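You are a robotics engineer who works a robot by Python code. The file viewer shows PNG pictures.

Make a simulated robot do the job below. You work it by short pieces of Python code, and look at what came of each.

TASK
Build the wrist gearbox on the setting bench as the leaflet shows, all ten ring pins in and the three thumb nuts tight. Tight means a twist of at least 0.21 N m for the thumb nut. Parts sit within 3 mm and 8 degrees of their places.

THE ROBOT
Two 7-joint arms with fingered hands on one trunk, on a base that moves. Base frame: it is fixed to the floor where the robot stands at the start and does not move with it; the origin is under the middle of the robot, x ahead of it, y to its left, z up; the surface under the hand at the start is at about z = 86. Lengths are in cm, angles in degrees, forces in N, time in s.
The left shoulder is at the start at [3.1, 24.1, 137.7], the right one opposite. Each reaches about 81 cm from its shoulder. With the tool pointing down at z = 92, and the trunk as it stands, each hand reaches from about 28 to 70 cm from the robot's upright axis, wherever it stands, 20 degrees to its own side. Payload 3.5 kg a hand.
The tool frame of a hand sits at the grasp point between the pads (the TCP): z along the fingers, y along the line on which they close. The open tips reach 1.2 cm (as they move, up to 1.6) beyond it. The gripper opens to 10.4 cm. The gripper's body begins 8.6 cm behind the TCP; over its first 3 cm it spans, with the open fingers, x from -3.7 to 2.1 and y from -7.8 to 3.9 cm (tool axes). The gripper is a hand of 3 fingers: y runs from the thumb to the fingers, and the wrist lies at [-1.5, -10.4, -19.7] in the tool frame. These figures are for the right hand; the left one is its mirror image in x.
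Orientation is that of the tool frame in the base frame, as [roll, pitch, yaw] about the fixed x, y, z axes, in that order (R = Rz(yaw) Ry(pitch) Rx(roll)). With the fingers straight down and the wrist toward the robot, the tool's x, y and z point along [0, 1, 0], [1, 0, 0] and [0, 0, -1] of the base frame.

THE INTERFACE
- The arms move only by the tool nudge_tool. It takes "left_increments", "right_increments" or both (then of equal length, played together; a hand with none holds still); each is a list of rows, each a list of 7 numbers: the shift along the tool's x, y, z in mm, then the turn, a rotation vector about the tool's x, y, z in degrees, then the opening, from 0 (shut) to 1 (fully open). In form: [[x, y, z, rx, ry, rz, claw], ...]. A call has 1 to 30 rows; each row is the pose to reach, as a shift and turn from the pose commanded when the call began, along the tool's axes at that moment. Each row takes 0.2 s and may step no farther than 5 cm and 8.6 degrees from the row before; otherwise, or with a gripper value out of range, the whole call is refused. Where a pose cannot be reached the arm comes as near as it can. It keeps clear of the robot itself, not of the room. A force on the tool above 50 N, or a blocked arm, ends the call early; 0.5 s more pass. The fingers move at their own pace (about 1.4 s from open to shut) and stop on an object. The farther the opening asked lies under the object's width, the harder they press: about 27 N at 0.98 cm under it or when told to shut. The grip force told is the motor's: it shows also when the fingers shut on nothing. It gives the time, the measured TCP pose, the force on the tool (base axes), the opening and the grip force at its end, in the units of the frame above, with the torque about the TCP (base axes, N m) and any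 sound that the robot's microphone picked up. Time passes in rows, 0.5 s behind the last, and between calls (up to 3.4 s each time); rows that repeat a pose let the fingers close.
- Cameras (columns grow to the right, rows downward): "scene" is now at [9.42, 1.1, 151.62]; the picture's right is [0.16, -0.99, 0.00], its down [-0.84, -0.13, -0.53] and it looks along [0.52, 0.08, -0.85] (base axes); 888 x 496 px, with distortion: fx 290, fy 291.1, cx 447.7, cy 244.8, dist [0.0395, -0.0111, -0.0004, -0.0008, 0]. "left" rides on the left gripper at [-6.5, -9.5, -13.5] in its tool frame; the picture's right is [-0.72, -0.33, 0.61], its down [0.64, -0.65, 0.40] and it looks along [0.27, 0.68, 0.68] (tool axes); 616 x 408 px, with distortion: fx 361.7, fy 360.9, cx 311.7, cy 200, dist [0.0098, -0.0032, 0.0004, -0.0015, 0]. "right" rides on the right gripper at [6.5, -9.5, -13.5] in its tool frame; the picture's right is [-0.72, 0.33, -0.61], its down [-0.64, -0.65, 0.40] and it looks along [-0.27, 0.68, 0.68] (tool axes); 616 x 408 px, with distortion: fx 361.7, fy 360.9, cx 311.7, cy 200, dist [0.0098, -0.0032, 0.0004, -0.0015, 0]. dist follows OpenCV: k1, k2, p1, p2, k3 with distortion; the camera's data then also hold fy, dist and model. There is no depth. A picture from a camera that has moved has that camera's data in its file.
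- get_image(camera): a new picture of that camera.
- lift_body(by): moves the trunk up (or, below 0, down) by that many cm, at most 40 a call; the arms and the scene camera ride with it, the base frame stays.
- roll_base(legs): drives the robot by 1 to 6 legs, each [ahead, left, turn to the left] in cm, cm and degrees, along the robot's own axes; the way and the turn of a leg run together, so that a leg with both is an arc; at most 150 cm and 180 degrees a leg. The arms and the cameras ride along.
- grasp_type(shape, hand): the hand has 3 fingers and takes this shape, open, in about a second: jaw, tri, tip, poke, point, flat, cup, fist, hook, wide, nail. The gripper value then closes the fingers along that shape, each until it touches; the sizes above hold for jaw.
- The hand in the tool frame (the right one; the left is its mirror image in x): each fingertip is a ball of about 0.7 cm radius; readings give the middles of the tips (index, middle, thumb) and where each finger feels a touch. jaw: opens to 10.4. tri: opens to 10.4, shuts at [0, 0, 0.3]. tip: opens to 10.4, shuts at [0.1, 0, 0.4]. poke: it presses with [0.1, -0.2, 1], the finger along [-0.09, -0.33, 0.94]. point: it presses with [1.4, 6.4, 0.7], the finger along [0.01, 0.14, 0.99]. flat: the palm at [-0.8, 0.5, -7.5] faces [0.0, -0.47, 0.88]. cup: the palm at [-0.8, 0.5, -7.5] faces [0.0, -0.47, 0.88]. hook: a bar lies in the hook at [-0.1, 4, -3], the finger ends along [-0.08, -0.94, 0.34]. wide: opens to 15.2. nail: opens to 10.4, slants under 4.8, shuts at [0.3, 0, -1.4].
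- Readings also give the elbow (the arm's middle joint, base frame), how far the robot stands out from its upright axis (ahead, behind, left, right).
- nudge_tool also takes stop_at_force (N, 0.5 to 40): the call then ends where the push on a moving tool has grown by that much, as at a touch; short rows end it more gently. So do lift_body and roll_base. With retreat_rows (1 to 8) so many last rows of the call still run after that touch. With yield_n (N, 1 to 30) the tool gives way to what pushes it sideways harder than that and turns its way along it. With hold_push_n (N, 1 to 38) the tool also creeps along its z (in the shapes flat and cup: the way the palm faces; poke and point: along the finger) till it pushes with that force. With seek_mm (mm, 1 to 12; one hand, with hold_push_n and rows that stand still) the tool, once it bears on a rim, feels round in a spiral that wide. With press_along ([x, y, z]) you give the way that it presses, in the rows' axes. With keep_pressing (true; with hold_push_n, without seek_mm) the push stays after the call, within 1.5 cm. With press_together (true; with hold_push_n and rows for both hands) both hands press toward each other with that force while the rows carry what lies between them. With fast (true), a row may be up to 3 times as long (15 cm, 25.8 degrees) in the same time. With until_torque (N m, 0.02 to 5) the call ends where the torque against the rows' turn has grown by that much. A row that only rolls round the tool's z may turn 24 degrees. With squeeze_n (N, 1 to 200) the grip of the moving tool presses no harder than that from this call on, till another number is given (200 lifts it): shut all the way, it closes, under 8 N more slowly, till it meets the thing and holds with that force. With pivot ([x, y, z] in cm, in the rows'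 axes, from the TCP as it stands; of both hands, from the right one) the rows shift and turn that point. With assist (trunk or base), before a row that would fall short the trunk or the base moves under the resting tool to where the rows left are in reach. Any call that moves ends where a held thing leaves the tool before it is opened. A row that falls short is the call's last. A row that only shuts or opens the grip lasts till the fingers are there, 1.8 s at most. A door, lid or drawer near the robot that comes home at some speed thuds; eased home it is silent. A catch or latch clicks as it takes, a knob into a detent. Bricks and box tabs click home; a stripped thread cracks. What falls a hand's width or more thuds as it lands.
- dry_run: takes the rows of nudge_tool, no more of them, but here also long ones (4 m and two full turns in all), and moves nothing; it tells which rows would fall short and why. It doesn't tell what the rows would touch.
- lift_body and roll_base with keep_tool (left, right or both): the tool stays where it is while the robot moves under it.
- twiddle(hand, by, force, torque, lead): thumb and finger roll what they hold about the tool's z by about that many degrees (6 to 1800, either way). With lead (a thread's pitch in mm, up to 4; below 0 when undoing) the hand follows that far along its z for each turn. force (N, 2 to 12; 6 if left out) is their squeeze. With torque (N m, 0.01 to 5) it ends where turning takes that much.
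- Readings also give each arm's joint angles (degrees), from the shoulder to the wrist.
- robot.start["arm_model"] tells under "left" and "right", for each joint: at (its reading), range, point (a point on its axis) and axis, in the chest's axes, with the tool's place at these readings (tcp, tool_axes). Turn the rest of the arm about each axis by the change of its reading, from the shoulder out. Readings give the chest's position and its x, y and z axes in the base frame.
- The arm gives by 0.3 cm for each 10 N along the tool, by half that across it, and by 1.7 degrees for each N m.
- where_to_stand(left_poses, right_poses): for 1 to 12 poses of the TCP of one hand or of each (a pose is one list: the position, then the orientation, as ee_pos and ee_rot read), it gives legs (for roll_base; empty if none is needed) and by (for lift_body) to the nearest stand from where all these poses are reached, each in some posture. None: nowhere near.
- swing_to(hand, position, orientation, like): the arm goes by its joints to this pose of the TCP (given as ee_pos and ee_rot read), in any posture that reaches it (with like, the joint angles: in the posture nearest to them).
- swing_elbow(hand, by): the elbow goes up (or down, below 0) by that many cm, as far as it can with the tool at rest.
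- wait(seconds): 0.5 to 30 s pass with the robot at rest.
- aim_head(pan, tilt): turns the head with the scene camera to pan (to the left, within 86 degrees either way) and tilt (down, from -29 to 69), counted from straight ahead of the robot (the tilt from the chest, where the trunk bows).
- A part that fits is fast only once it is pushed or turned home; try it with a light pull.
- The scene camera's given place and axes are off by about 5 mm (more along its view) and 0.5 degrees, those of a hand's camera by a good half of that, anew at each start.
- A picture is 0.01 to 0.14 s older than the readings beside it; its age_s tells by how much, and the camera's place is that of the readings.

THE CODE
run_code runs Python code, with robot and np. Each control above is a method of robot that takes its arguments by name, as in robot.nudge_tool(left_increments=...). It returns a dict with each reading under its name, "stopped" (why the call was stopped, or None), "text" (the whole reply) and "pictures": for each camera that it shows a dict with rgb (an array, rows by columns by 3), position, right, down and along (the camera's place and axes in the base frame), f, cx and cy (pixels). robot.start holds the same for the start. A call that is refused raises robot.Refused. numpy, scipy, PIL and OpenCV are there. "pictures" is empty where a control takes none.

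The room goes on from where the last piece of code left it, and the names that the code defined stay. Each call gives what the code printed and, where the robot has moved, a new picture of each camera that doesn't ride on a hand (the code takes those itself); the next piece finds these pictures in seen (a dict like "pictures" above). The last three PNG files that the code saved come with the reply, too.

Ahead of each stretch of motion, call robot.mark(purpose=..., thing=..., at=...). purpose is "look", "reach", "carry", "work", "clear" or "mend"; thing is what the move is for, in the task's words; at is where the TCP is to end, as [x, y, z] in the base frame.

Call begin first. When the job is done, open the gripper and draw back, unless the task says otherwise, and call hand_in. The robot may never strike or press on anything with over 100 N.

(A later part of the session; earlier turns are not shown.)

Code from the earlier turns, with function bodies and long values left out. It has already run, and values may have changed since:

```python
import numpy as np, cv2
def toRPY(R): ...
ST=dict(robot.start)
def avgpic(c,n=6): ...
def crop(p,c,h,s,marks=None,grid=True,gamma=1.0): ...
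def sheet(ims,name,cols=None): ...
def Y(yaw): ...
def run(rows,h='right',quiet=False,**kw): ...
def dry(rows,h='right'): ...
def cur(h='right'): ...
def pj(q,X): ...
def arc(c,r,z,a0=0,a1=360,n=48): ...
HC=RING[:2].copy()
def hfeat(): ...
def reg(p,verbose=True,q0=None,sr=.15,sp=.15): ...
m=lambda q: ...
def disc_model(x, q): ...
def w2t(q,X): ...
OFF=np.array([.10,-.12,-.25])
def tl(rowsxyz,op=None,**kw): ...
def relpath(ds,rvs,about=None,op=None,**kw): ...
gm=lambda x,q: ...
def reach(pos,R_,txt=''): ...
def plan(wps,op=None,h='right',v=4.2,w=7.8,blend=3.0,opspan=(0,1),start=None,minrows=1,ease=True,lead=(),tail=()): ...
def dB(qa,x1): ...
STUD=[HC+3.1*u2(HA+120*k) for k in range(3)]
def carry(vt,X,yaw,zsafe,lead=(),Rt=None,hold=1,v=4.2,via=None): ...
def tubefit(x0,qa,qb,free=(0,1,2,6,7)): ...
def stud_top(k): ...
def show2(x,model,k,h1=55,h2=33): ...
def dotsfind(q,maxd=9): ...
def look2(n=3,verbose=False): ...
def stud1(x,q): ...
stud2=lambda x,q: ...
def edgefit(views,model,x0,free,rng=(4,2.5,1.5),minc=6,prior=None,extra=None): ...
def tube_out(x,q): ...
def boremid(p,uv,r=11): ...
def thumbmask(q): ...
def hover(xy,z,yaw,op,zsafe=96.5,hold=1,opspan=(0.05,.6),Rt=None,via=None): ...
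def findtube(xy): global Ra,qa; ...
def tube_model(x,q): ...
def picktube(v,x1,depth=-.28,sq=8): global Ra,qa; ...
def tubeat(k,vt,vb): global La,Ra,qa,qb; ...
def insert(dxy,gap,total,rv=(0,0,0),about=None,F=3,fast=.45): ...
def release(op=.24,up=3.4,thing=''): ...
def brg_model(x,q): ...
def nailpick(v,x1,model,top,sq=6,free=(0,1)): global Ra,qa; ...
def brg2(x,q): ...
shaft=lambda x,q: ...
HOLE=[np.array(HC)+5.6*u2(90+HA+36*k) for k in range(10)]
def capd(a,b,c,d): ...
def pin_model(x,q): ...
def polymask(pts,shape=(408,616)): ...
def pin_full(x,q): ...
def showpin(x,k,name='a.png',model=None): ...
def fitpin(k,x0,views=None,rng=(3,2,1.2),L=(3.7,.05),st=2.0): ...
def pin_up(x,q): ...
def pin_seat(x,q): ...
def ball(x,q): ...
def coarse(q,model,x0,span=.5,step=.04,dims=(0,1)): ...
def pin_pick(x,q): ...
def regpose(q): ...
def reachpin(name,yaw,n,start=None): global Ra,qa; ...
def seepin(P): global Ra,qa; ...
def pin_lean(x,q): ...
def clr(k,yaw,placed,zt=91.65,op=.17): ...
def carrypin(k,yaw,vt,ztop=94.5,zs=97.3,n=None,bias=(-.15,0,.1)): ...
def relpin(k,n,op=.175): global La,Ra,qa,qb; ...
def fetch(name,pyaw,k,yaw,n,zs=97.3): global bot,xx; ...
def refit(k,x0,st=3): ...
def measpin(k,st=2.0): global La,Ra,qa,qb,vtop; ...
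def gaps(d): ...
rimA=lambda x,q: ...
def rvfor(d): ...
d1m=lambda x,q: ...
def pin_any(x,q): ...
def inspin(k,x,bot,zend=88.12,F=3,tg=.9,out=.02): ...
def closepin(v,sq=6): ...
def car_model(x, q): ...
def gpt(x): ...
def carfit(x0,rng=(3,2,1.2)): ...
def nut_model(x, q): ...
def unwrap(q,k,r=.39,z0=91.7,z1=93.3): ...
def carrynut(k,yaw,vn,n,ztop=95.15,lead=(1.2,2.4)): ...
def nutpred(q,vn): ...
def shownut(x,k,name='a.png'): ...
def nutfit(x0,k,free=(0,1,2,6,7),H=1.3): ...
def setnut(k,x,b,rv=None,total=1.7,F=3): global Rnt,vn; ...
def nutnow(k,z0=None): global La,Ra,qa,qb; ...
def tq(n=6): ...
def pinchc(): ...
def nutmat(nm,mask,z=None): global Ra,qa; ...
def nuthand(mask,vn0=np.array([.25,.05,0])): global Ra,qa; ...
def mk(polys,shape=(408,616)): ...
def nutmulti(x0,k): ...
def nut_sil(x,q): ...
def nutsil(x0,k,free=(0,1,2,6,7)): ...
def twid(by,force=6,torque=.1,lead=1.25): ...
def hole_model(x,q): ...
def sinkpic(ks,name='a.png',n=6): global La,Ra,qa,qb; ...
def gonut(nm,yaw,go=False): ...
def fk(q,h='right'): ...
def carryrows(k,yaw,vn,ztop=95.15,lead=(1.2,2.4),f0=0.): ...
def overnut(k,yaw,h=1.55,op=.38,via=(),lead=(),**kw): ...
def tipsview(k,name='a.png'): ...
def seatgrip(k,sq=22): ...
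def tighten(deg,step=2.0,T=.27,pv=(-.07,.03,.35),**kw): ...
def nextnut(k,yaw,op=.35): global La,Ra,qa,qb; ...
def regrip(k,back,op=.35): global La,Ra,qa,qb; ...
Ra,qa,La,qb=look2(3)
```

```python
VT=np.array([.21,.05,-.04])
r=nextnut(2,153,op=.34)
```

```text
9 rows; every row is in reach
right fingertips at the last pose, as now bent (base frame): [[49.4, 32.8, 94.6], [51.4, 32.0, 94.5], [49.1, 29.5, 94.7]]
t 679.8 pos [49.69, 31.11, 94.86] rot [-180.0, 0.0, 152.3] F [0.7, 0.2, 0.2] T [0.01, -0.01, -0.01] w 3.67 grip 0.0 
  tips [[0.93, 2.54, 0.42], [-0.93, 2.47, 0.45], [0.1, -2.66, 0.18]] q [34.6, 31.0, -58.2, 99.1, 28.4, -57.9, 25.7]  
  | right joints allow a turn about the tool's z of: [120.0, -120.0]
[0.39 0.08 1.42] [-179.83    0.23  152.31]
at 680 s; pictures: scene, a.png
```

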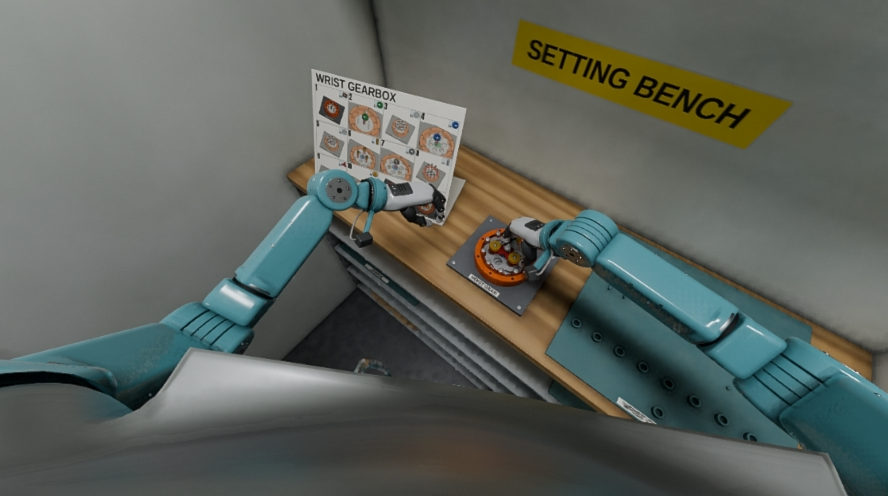

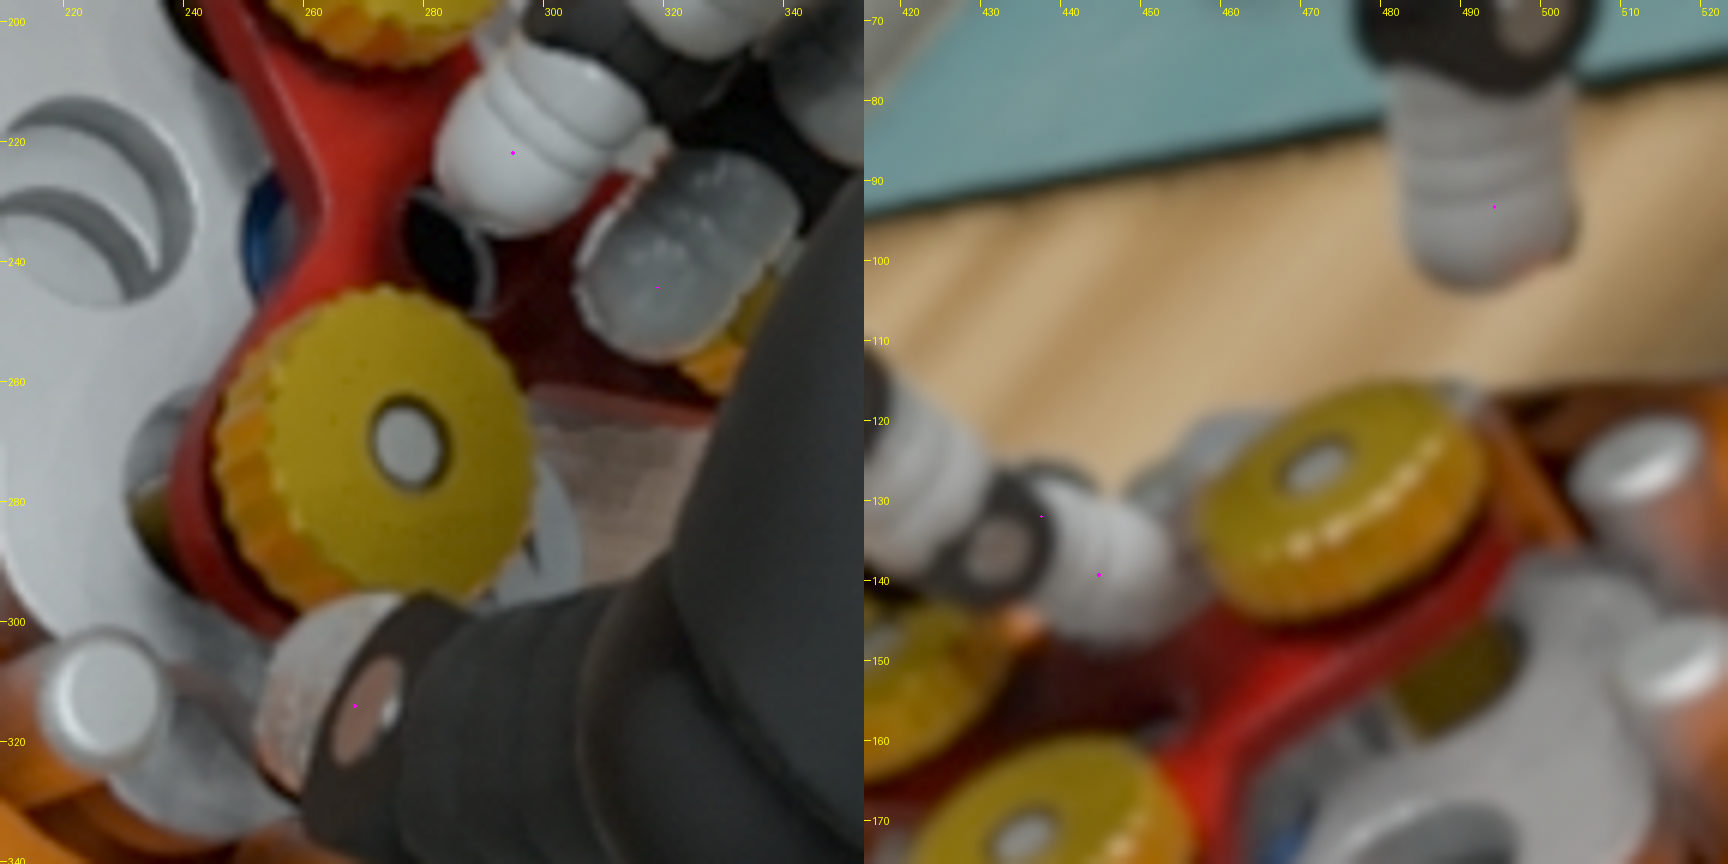

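```python
VT=np.array([.22,.05,.03])
r=seatgrip(2,sq=200)
if r is not None and all(t is not None for t in r.get('right_touch',[None])) and np.linalg.norm(r['right_mean force'])<4:
    r=tighten(22.5,step=2.5,T=.30,pv=(-.03,0,.35))
Ra,qa,La,qb=look2(3)
print(w2t(qa,np.array([*STUD[2],93.12]))+OFF,toRPY(regpose(qa)[1]));tipsview(2)
```

```text
shift [0.17 0.03 1.39]
t 680.9 pos [49.53, 31.34, 93.43] rot [-179.7, 0.1, 152.8] F [0.4, -0.3, 0.0] T [0.02, 0.01, -0.01] w 3.67 grip 0.0 
  tips [[0.93, 2.54, 0.42], [-0.93, 2.47, 0.45], [0.1, -2.66, 0.18]] q [33.9, 30.1, -58.8, 96.7, 27.8, -55.8, 24.8]  
  | right joints allow a turn about the tool's z of: [110.0, -110.0]
t 682.4 pos [49.57, 31.34, 93.44] rot [-179.8, 0.1, 152.8] F [0.7, 0.3, -0.1] T [0.02, -0.03, -0.01] w 1.86 grip 20.2 
  tips [[0.95, 1.41, 0.42], [-0.92, 1.54, 0.43], [0.01, -1.93, 0.29]] q [33.9, 30.1, -58.8, 96.7, 27.8, -55.8, 24.9]  
  | right_mean force: [0.17, 0.72, 0.4]
  | right_touch: [[0.69, 1.08, 0.39], [-0.53, 1.11, 0.41], [-0.05, -1.4, 0.27]]
  | right joints allow a turn about the tool's z of: [110.0, -110.0]
t 685.2 pos [49.49, 31.32, 93.43] rot [179.7, 0.2, 130.7] F [-0.8, 1.9, -1.0] T [0.08, -0.04, 0.27] w 1.57 grip 27.3 
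  tips [[0.93, 1.42, 0.45], [-1.18, 1.38, 0.41], [-0.12, -1.74, 0.15]] q [28.6, 24.2, -55.1, 99.2, 8.8, -68.7, 47.7]  
  | right_touch: [[0.68, 1.16, 0.42], [-0.94, 1.12, 0.42], [-0.01, -1.33, 0.2]]
  | right joints allow a turn about the tool's z of: [90.0, -140.0]
stopped: None
[ 0.16  0.04 -0.01] [179.85  -0.06 130.72]
at 685 s; pictures: scene, a.png
```

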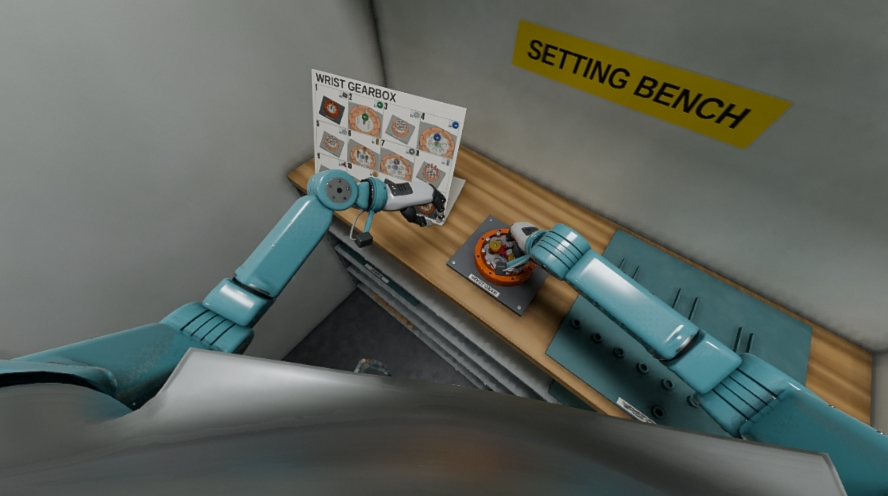

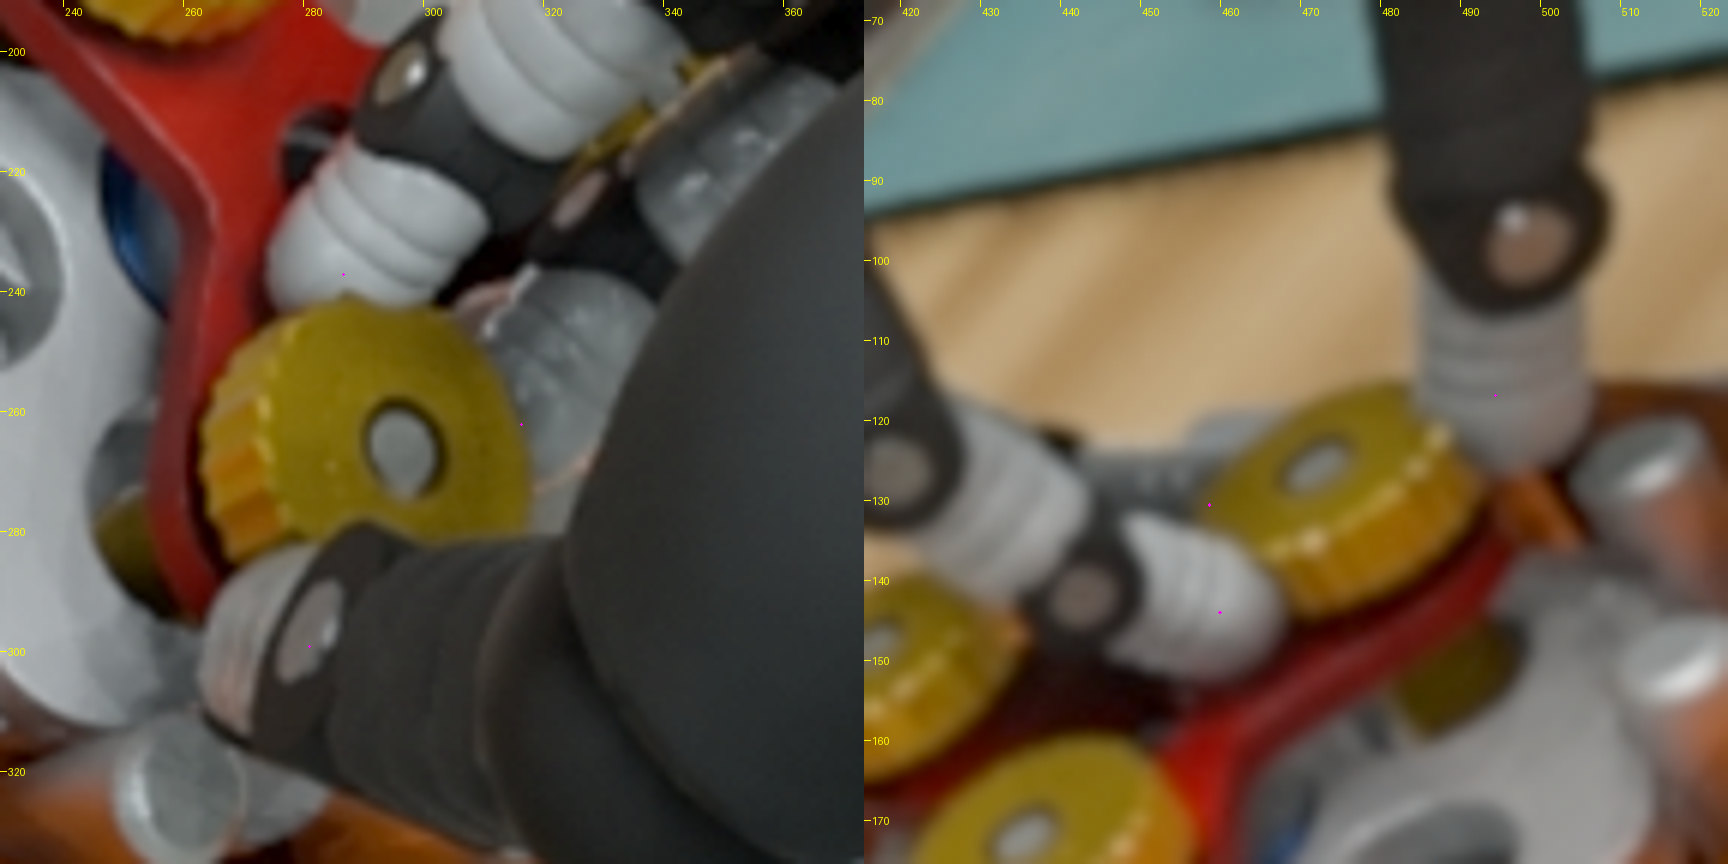

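```python
r=tighten(6,step=1.5,T=.05,pv=(-.05,0,.35))
Ra,qa,La,qb=look2(3)
print(w2t(qa,np.array([*STUD[2],93.12]))+OFF,toRPY(regpose(qa)[1]));tipsview(2)
```

```text
t 686.3 pos [49.48, 31.31, 93.43] rot [-179.9, -0.1, 124.6] F [-1.3, 1.2, 0.3] T [0.07, -0.04, 0.39] w 1.57 grip 26.8 
  tips [[1.07, 1.52, 0.4], [-1.18, 1.38, 0.41], [-0.12, -1.74, 0.15]] q [27.5, 21.9, -53.9, 98.9, 5.1, -72.6, 52.4]  
  | right_touch: [[0.64, 1.21, 0.41], [-0.88, 1.09, 0.33], [-0.11, -1.34, 0.17]]
  | right joints allow a turn about the tool's z of: [80.0, -140.0]
stopped: None
[ 0.16  0.05 -0.01] [-179.99   -0.26  124.76]
at 686 s; pictures: scene, a.png
```

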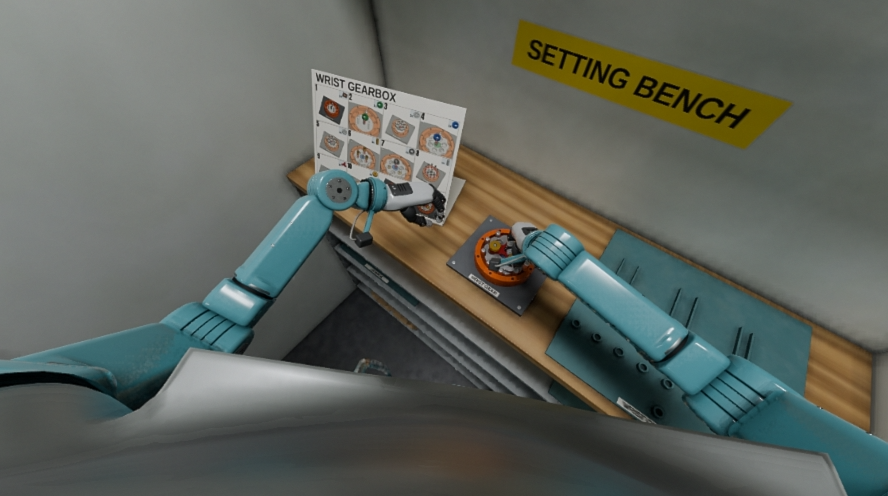

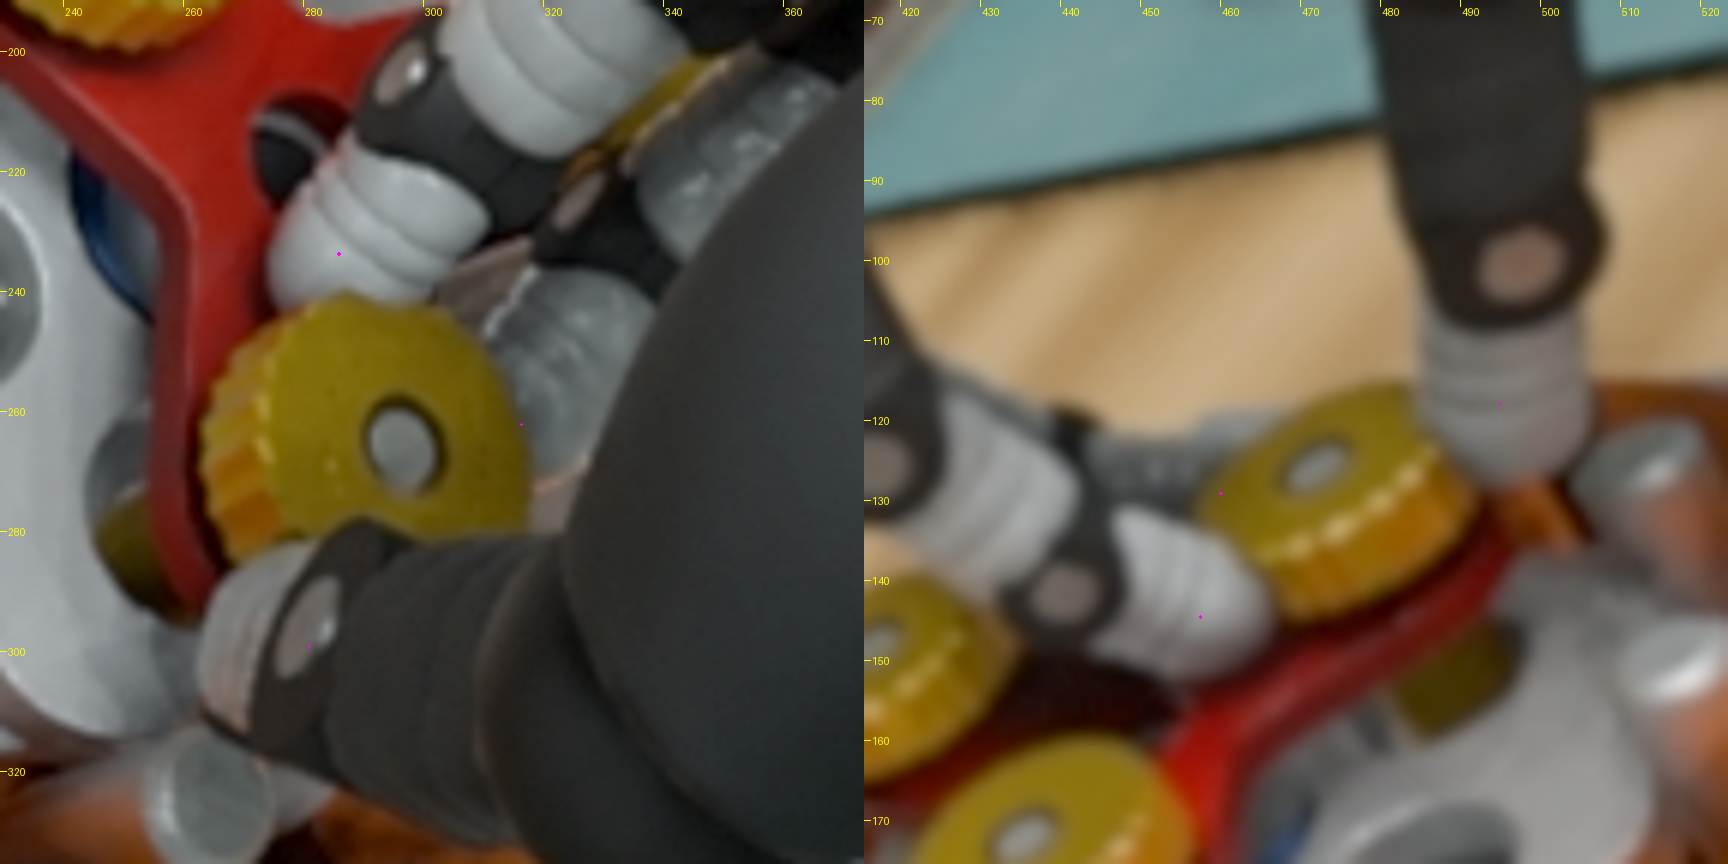

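```python
p,R=cur();tg=np.array([47.,22.5,102.])
robot.mark(purpose="clear",thing="thumb nut",at=[float(v) for v in tg])
rows=plan([((p[0],p[1],p[2]+3.6),R),(tg,Y(130))],lead=(.5,1.0),tail=(1.8,.7),blend=1.2,v=2.6,w=6)
n=len(rows)
for i,r_ in enumerate(rows): r_[6]=float(np.interp(i,[0,2,n-1],[.34,.34,1.0]))
rows=[[0.,0.,0.,0.,0.,0.,.34]]+rows+[rows[-1]]
if 'would fall short' not in dry(rows): r=run(rows)
Ra,qa,La,qb=look2(6,True)
sheet([crop(Ra,pj(qa,np.array([*HC,91.]))[0],110,4,gamma=.7),crop(La,pj(qb,np.array([*HC,91.]))[0],95,5,gamma=.7)],'a.png')
```

```text
10 rows; every row is in reach
right fingertips at the last pose, as now bent (base frame): [[47.5, 24.2, 101.6], [48.7, 22.5, 101.6], [45.6, 21.3, 101.8]]
t 689.6 pos [46.92, 22.5, 102.09] rot [179.7, 0.6, 129.5] F [-0.7, -0.1, 0.2] T [-0.02, -0.01, 0.0] w 10.3 grip 0.1 
  tips [[0.79, 5.63, 0.36], [-0.9, 5.8, 0.34], [-0.04, -6.01, 0.19]] q [23.3, 39.4, -47.9, 128.3, 14.9, -83.9, 50.0]  
  | right joints allow a turn about the tool's z of: [60.0, -240.0]
reg right dots [3, 4, 5, 6, 7] edges 421 d [ 0.09 -0.01  0.01  0.04  0.09 -0.08] dot rms 0.05
reg left dots [] edges 382 d [ 0.    0.    0.02 -0.    0.01 -0.01] dot rms -1.00
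at 690 s; pictures: scene, a.png
```

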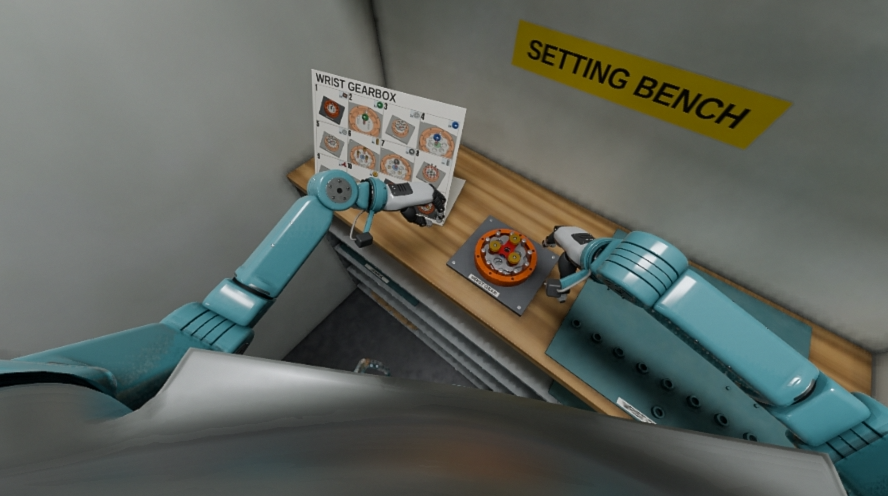

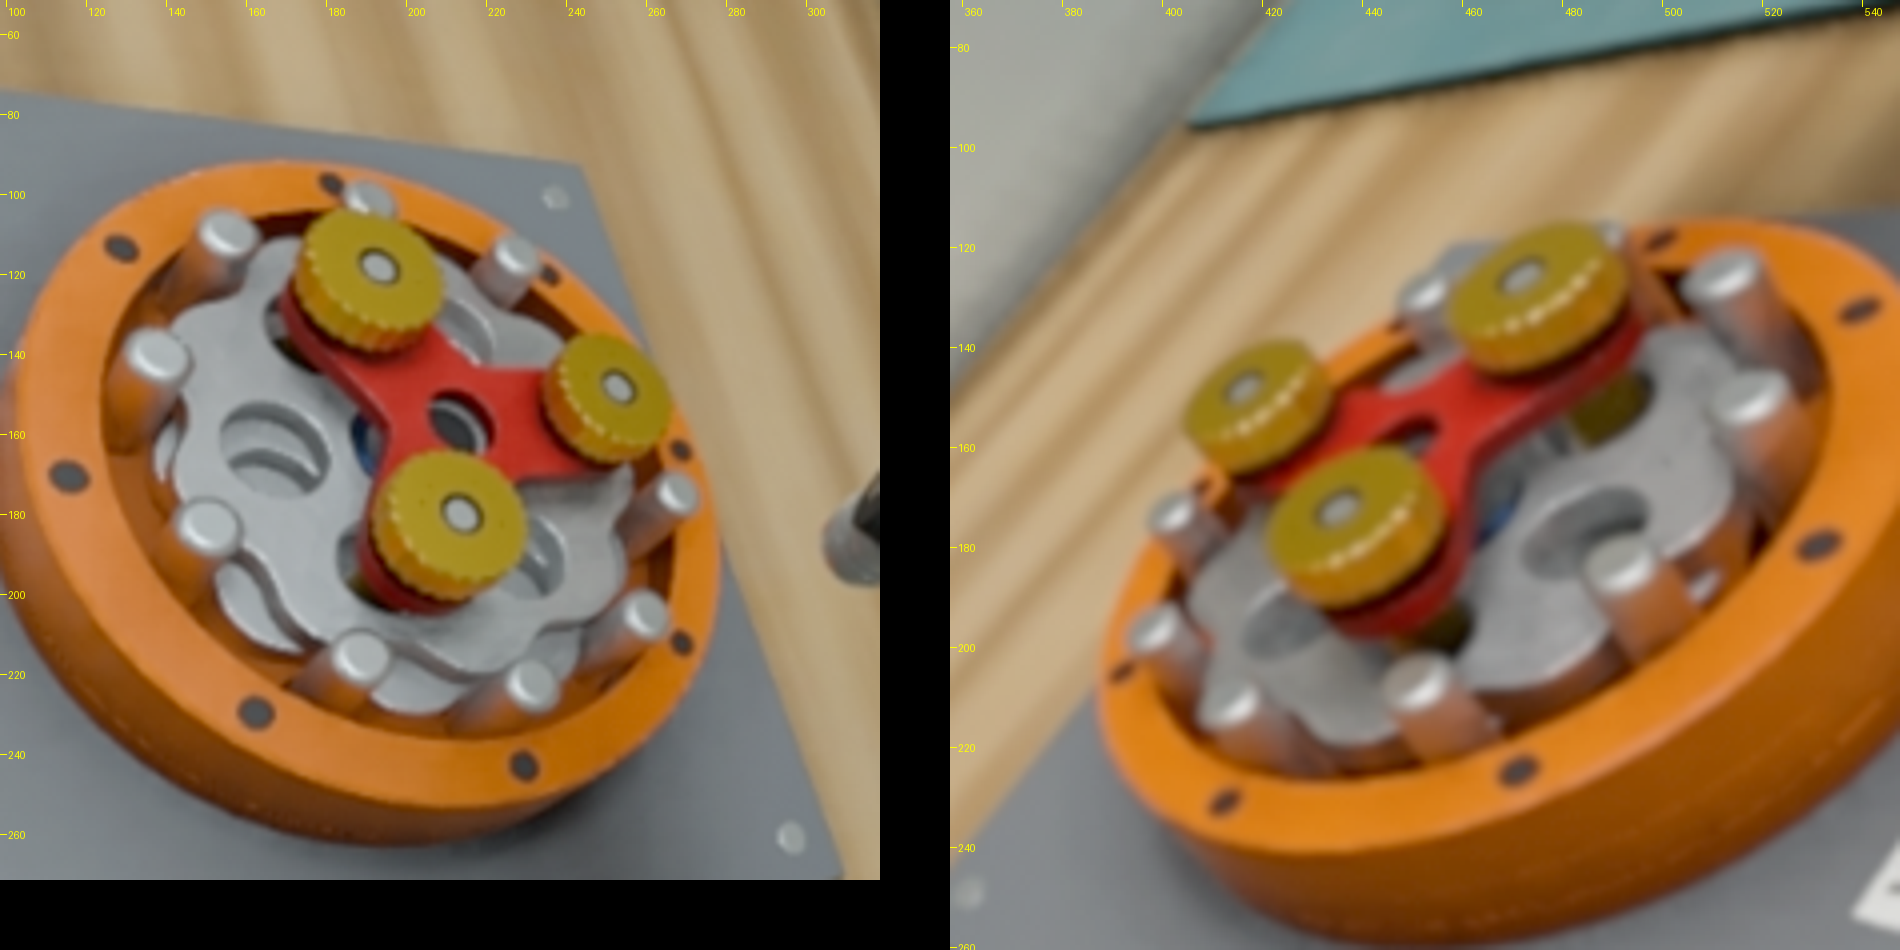

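```python
pts=[]
for k in range(10):
    x0=np.array([*HOLE[k],91.5,.6,0,0,0,0])
    x,inf=edgefit([qa,qb],pin_seat,x0,[0,1,2],rng=(2,1.5,1.2),minc=4,prior={2:(91.5,.1),0:(HOLE[k][0],.15),1:(HOLE[k][1],.15)})
    print(k,'off',x[:2]-HOLE[k],'top %.2f'%x[2],inf)
    pts.append(arc(HOLE[k],.55,91.47,n=16)[0])
for k in range(3):
    x,inf=edgefit([qa,qb],nut_sil,[*STUD[k],93.12,1.34,.43,.83,0,0],[0,1,2,6,7],rng=(2,1.5,1.2),minc=4)
    print('nut',k,x[:2]-STUD[k],'top %.2f'%x[2],x[6:],inf)
pts=np.vstack(pts)
xc,inf=edgefit([qa,qb],car_model,CARX if 'CARX' in globals() else None,[2],rng=(2,1.2)) if 'CARX' in globals() else (None,None)
sheet([crop(Ra,pj(qa,np.array([*HC,91.]))[0],90,5,pj(qa,pts),gamma=.7),crop(La,pj(qb,np.array([*HC,91.]))[0],75,6,pj(qb,pts),gamma=.7)],'a.png')
S=avgpic('scene',4);sheet([crop(S,[505,256],45,10),crop(S,[690,340],150,3)],'b.png')
```

```text
0 off [0.06 0.05] top 91.36 n=61 inl=0.46 med=0.60
1 off [-0.04  0.01] top 91.48 n=69 inl=0.59 med=0.37
2 off [-0.02  0.03] top 91.49 n=70 inl=0.76 med=0.23
3 off [-0.03 -0.  ] top 91.41 n=66 inl=0.56 med=0.44
4 off [-0.01 -0.03] top 91.54 n=71 inl=0.65 med=0.29
5 off [ 0.05 -0.09] top 91.34 n=51 inl=0.43 med=0.59
6 off [-0.08  0.06] top 91.48 n=60 inl=0.60 med=0.37
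7 off [0.01 0.06] top 91.37 n=61 inl=0.57 med=0.37
8 off [-0.15 -0.05] top 91.51 n=61 inl=0.64 med=0.37
9 off [-0.16 -0.14] top 91.55 n=71 inl=0.55 med=0.45
nut 0 [0.01 0.  ] top 93.15 [ 0.01 -0.32] n=176 inl=0.77 med=0.23
nut 1 [-0.08  0.  ] top 93.23 [-4.05 -4.16] n=175 inl=0.56 med=0.42
nut 2 [-0.02  0.03] top 93.17 [ 0.65 -1.53] n=172 inl=0.61 med=0.36
at 690 s; pictures: a.png, b.png
```

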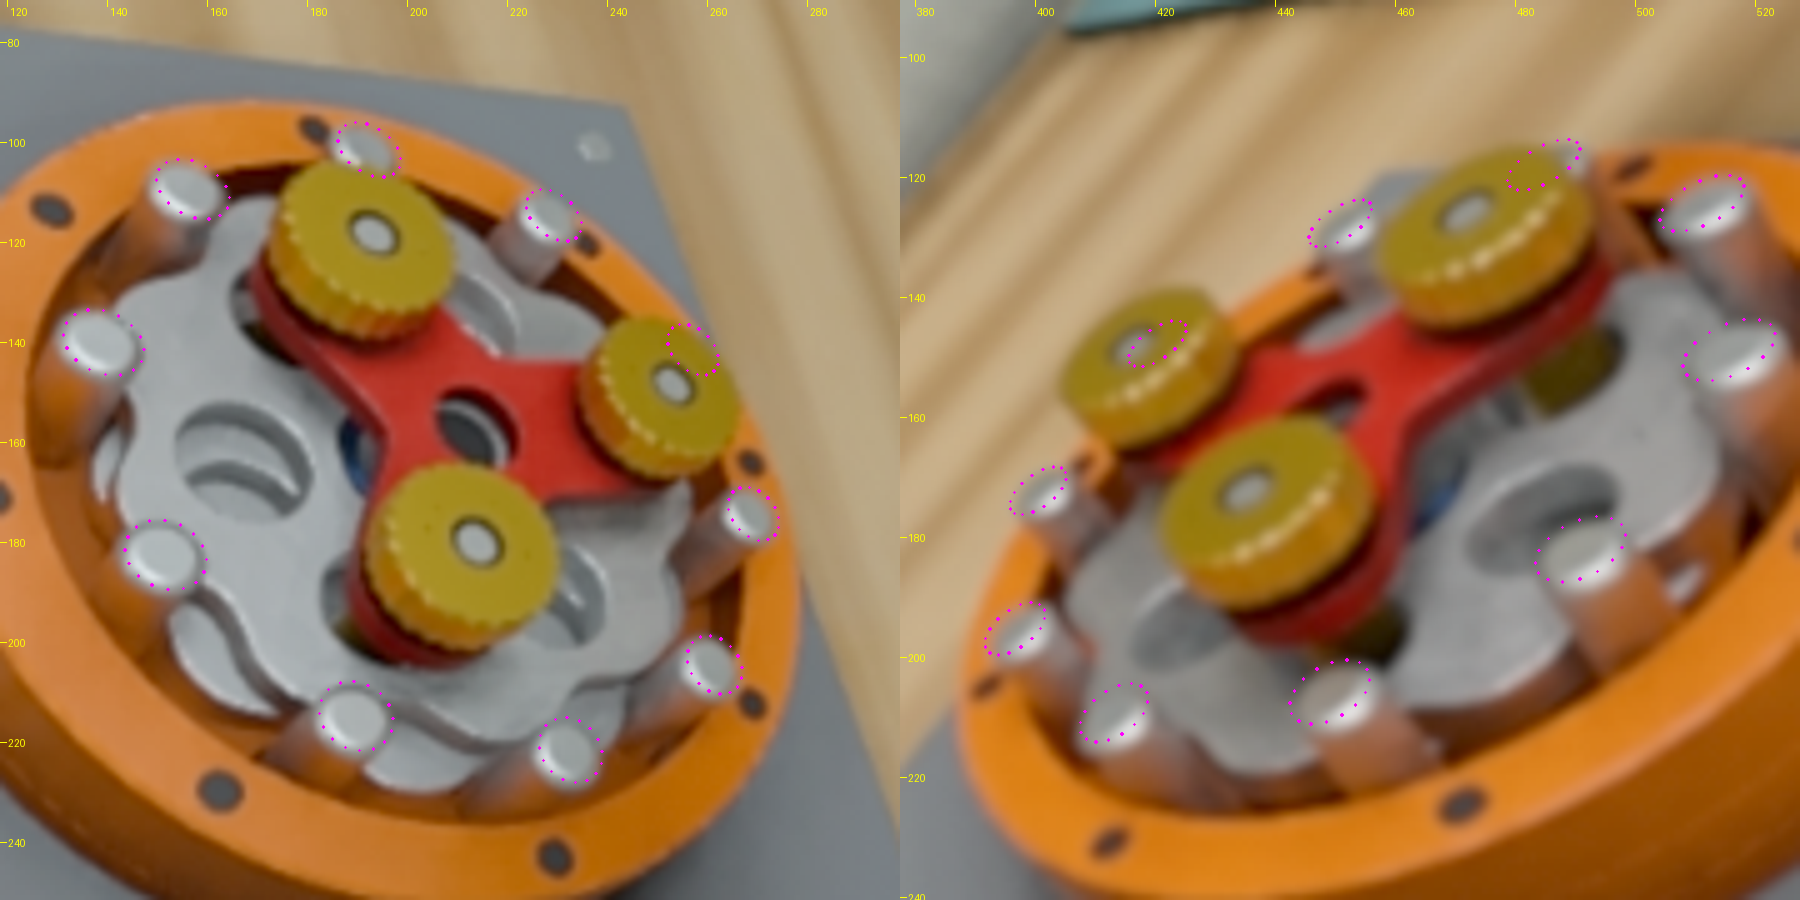

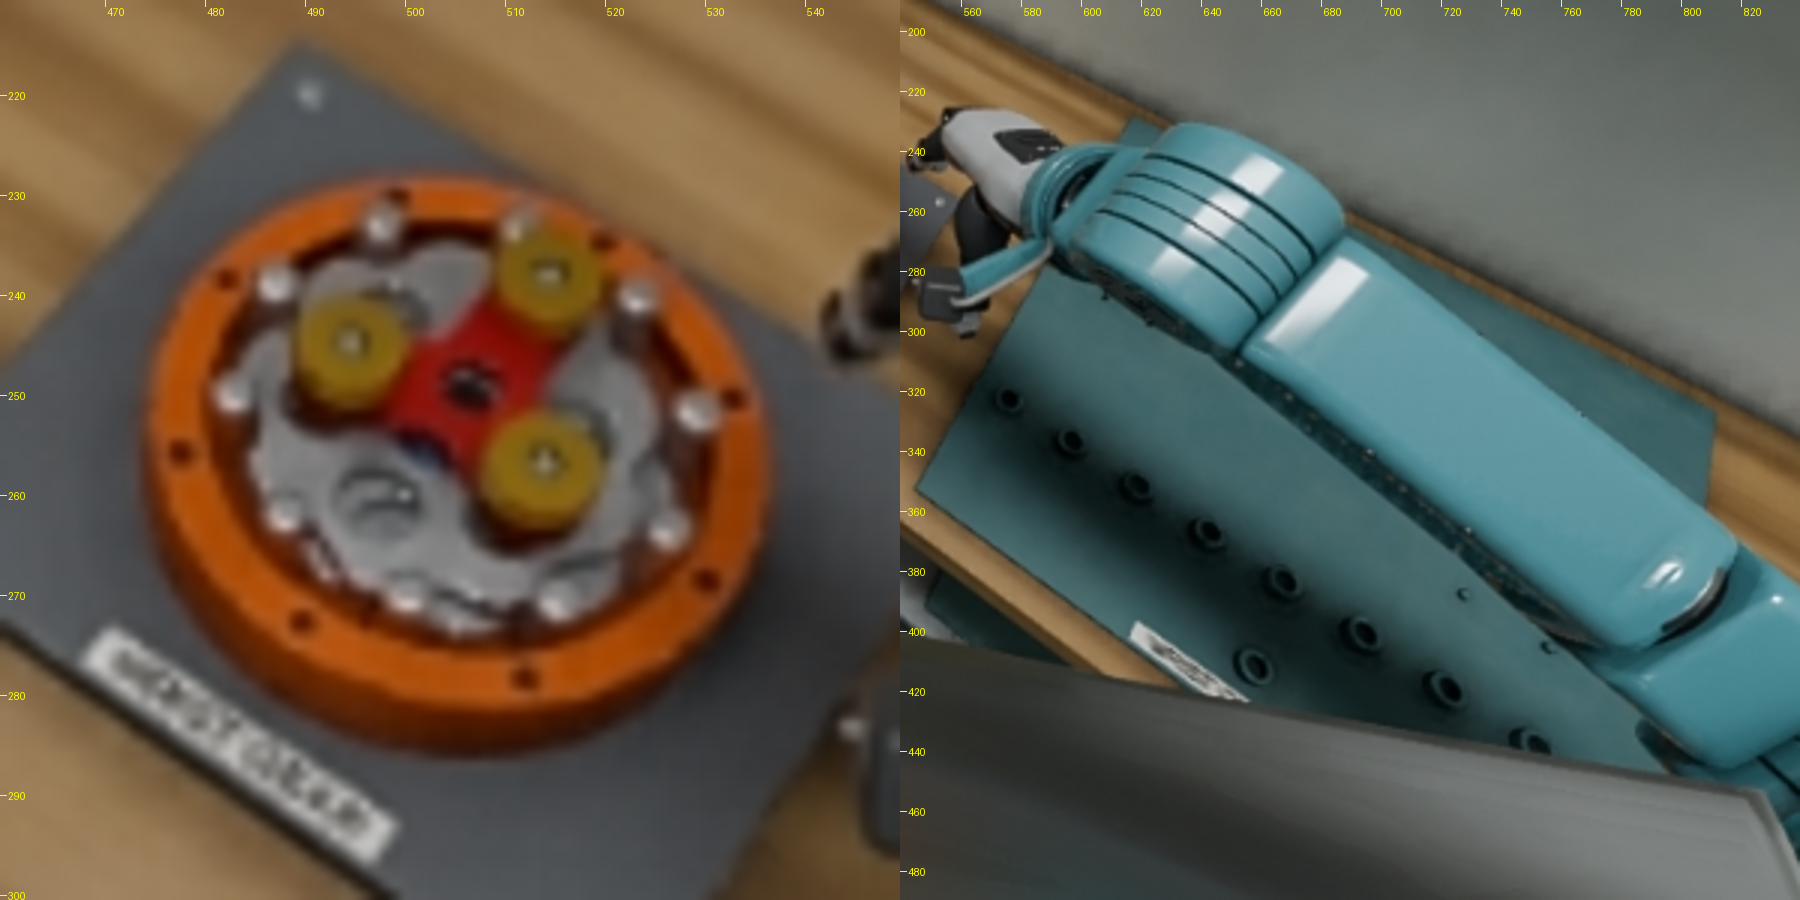

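```python
p,R=cur('left');d=np.array([-5.,-1.,3.])
robot.mark(purpose="clear",thing="wrist gearbox",at=[float(v) for v in p+d])
rows=[[*map(float,R.T@d*f*10),0,0,0,o] for f,o in [(.08,.25),(.25,.45),(.5,.65),(.75,.85),(.92,1),(1,1),(1,1)]]
t=robot.dry_run(left_increments=rows)['text'];print(t)
if 'would fall short' not in t: r=run(rows,h='left')
Ra=avgpic('right',4);qa=reg(Ra)
sheet([crop(Ra,pj(qa,np.array([*HC,91.]))[0],110,5,pj(qa,pts),gamma=.7)],'a.png')
print(ST['left_width'],ST['right_width'])
```

```text
every row is in reach
left fingertips at the last pose, as now bent (base frame): [[37.5, 47.0, 104.0], [38.2, 48.6, 103.9], [35.7, 48.5, 103.2]]
t 691.5 pos [36.68, 48.2, 103.91] rot [158.6, 3.0, 64.0] F [-1.0, 0.3, 0.2] T [0.03, -0.01, 0.01] w 9.61 grip 0.1 
  tips [[-0.55, 5.71, 0.28], [1.05, 5.78, 0.38], [0.02, -5.79, 0.18]] q [11.9, 29.1, -18.4, 110.5, 64.1, -58.4, -32.1]  
  | left joints allow a turn about the tool's z of: [180.0, -70.0]
reg right dots [3, 4, 5, 6, 7] edges 431 d [ 0.07 -0.01 -0.    0.03  0.09 -0.07] dot rms 0.05
9.61 9.74
at 692 s; pictures: scene, a.png
```

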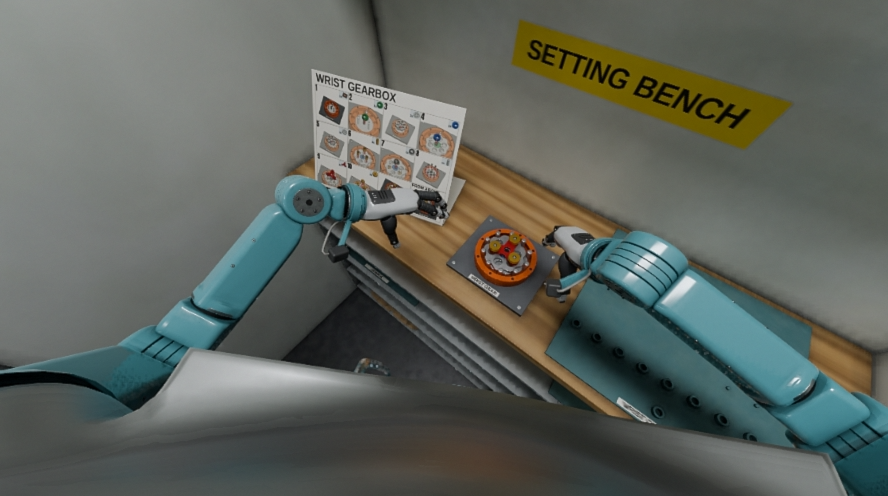

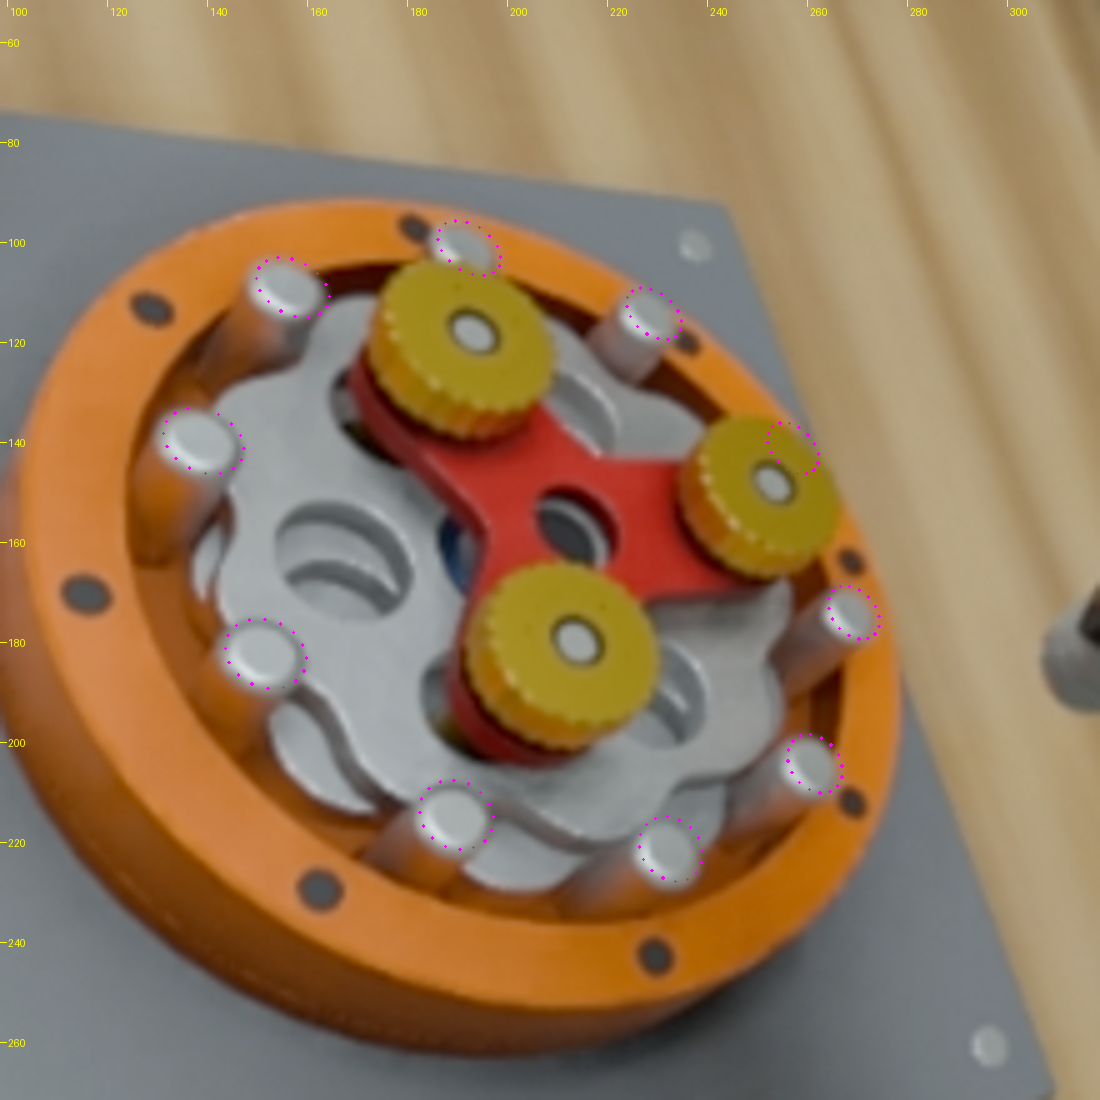

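Request:
hand_in()

```text
Handed in.
```

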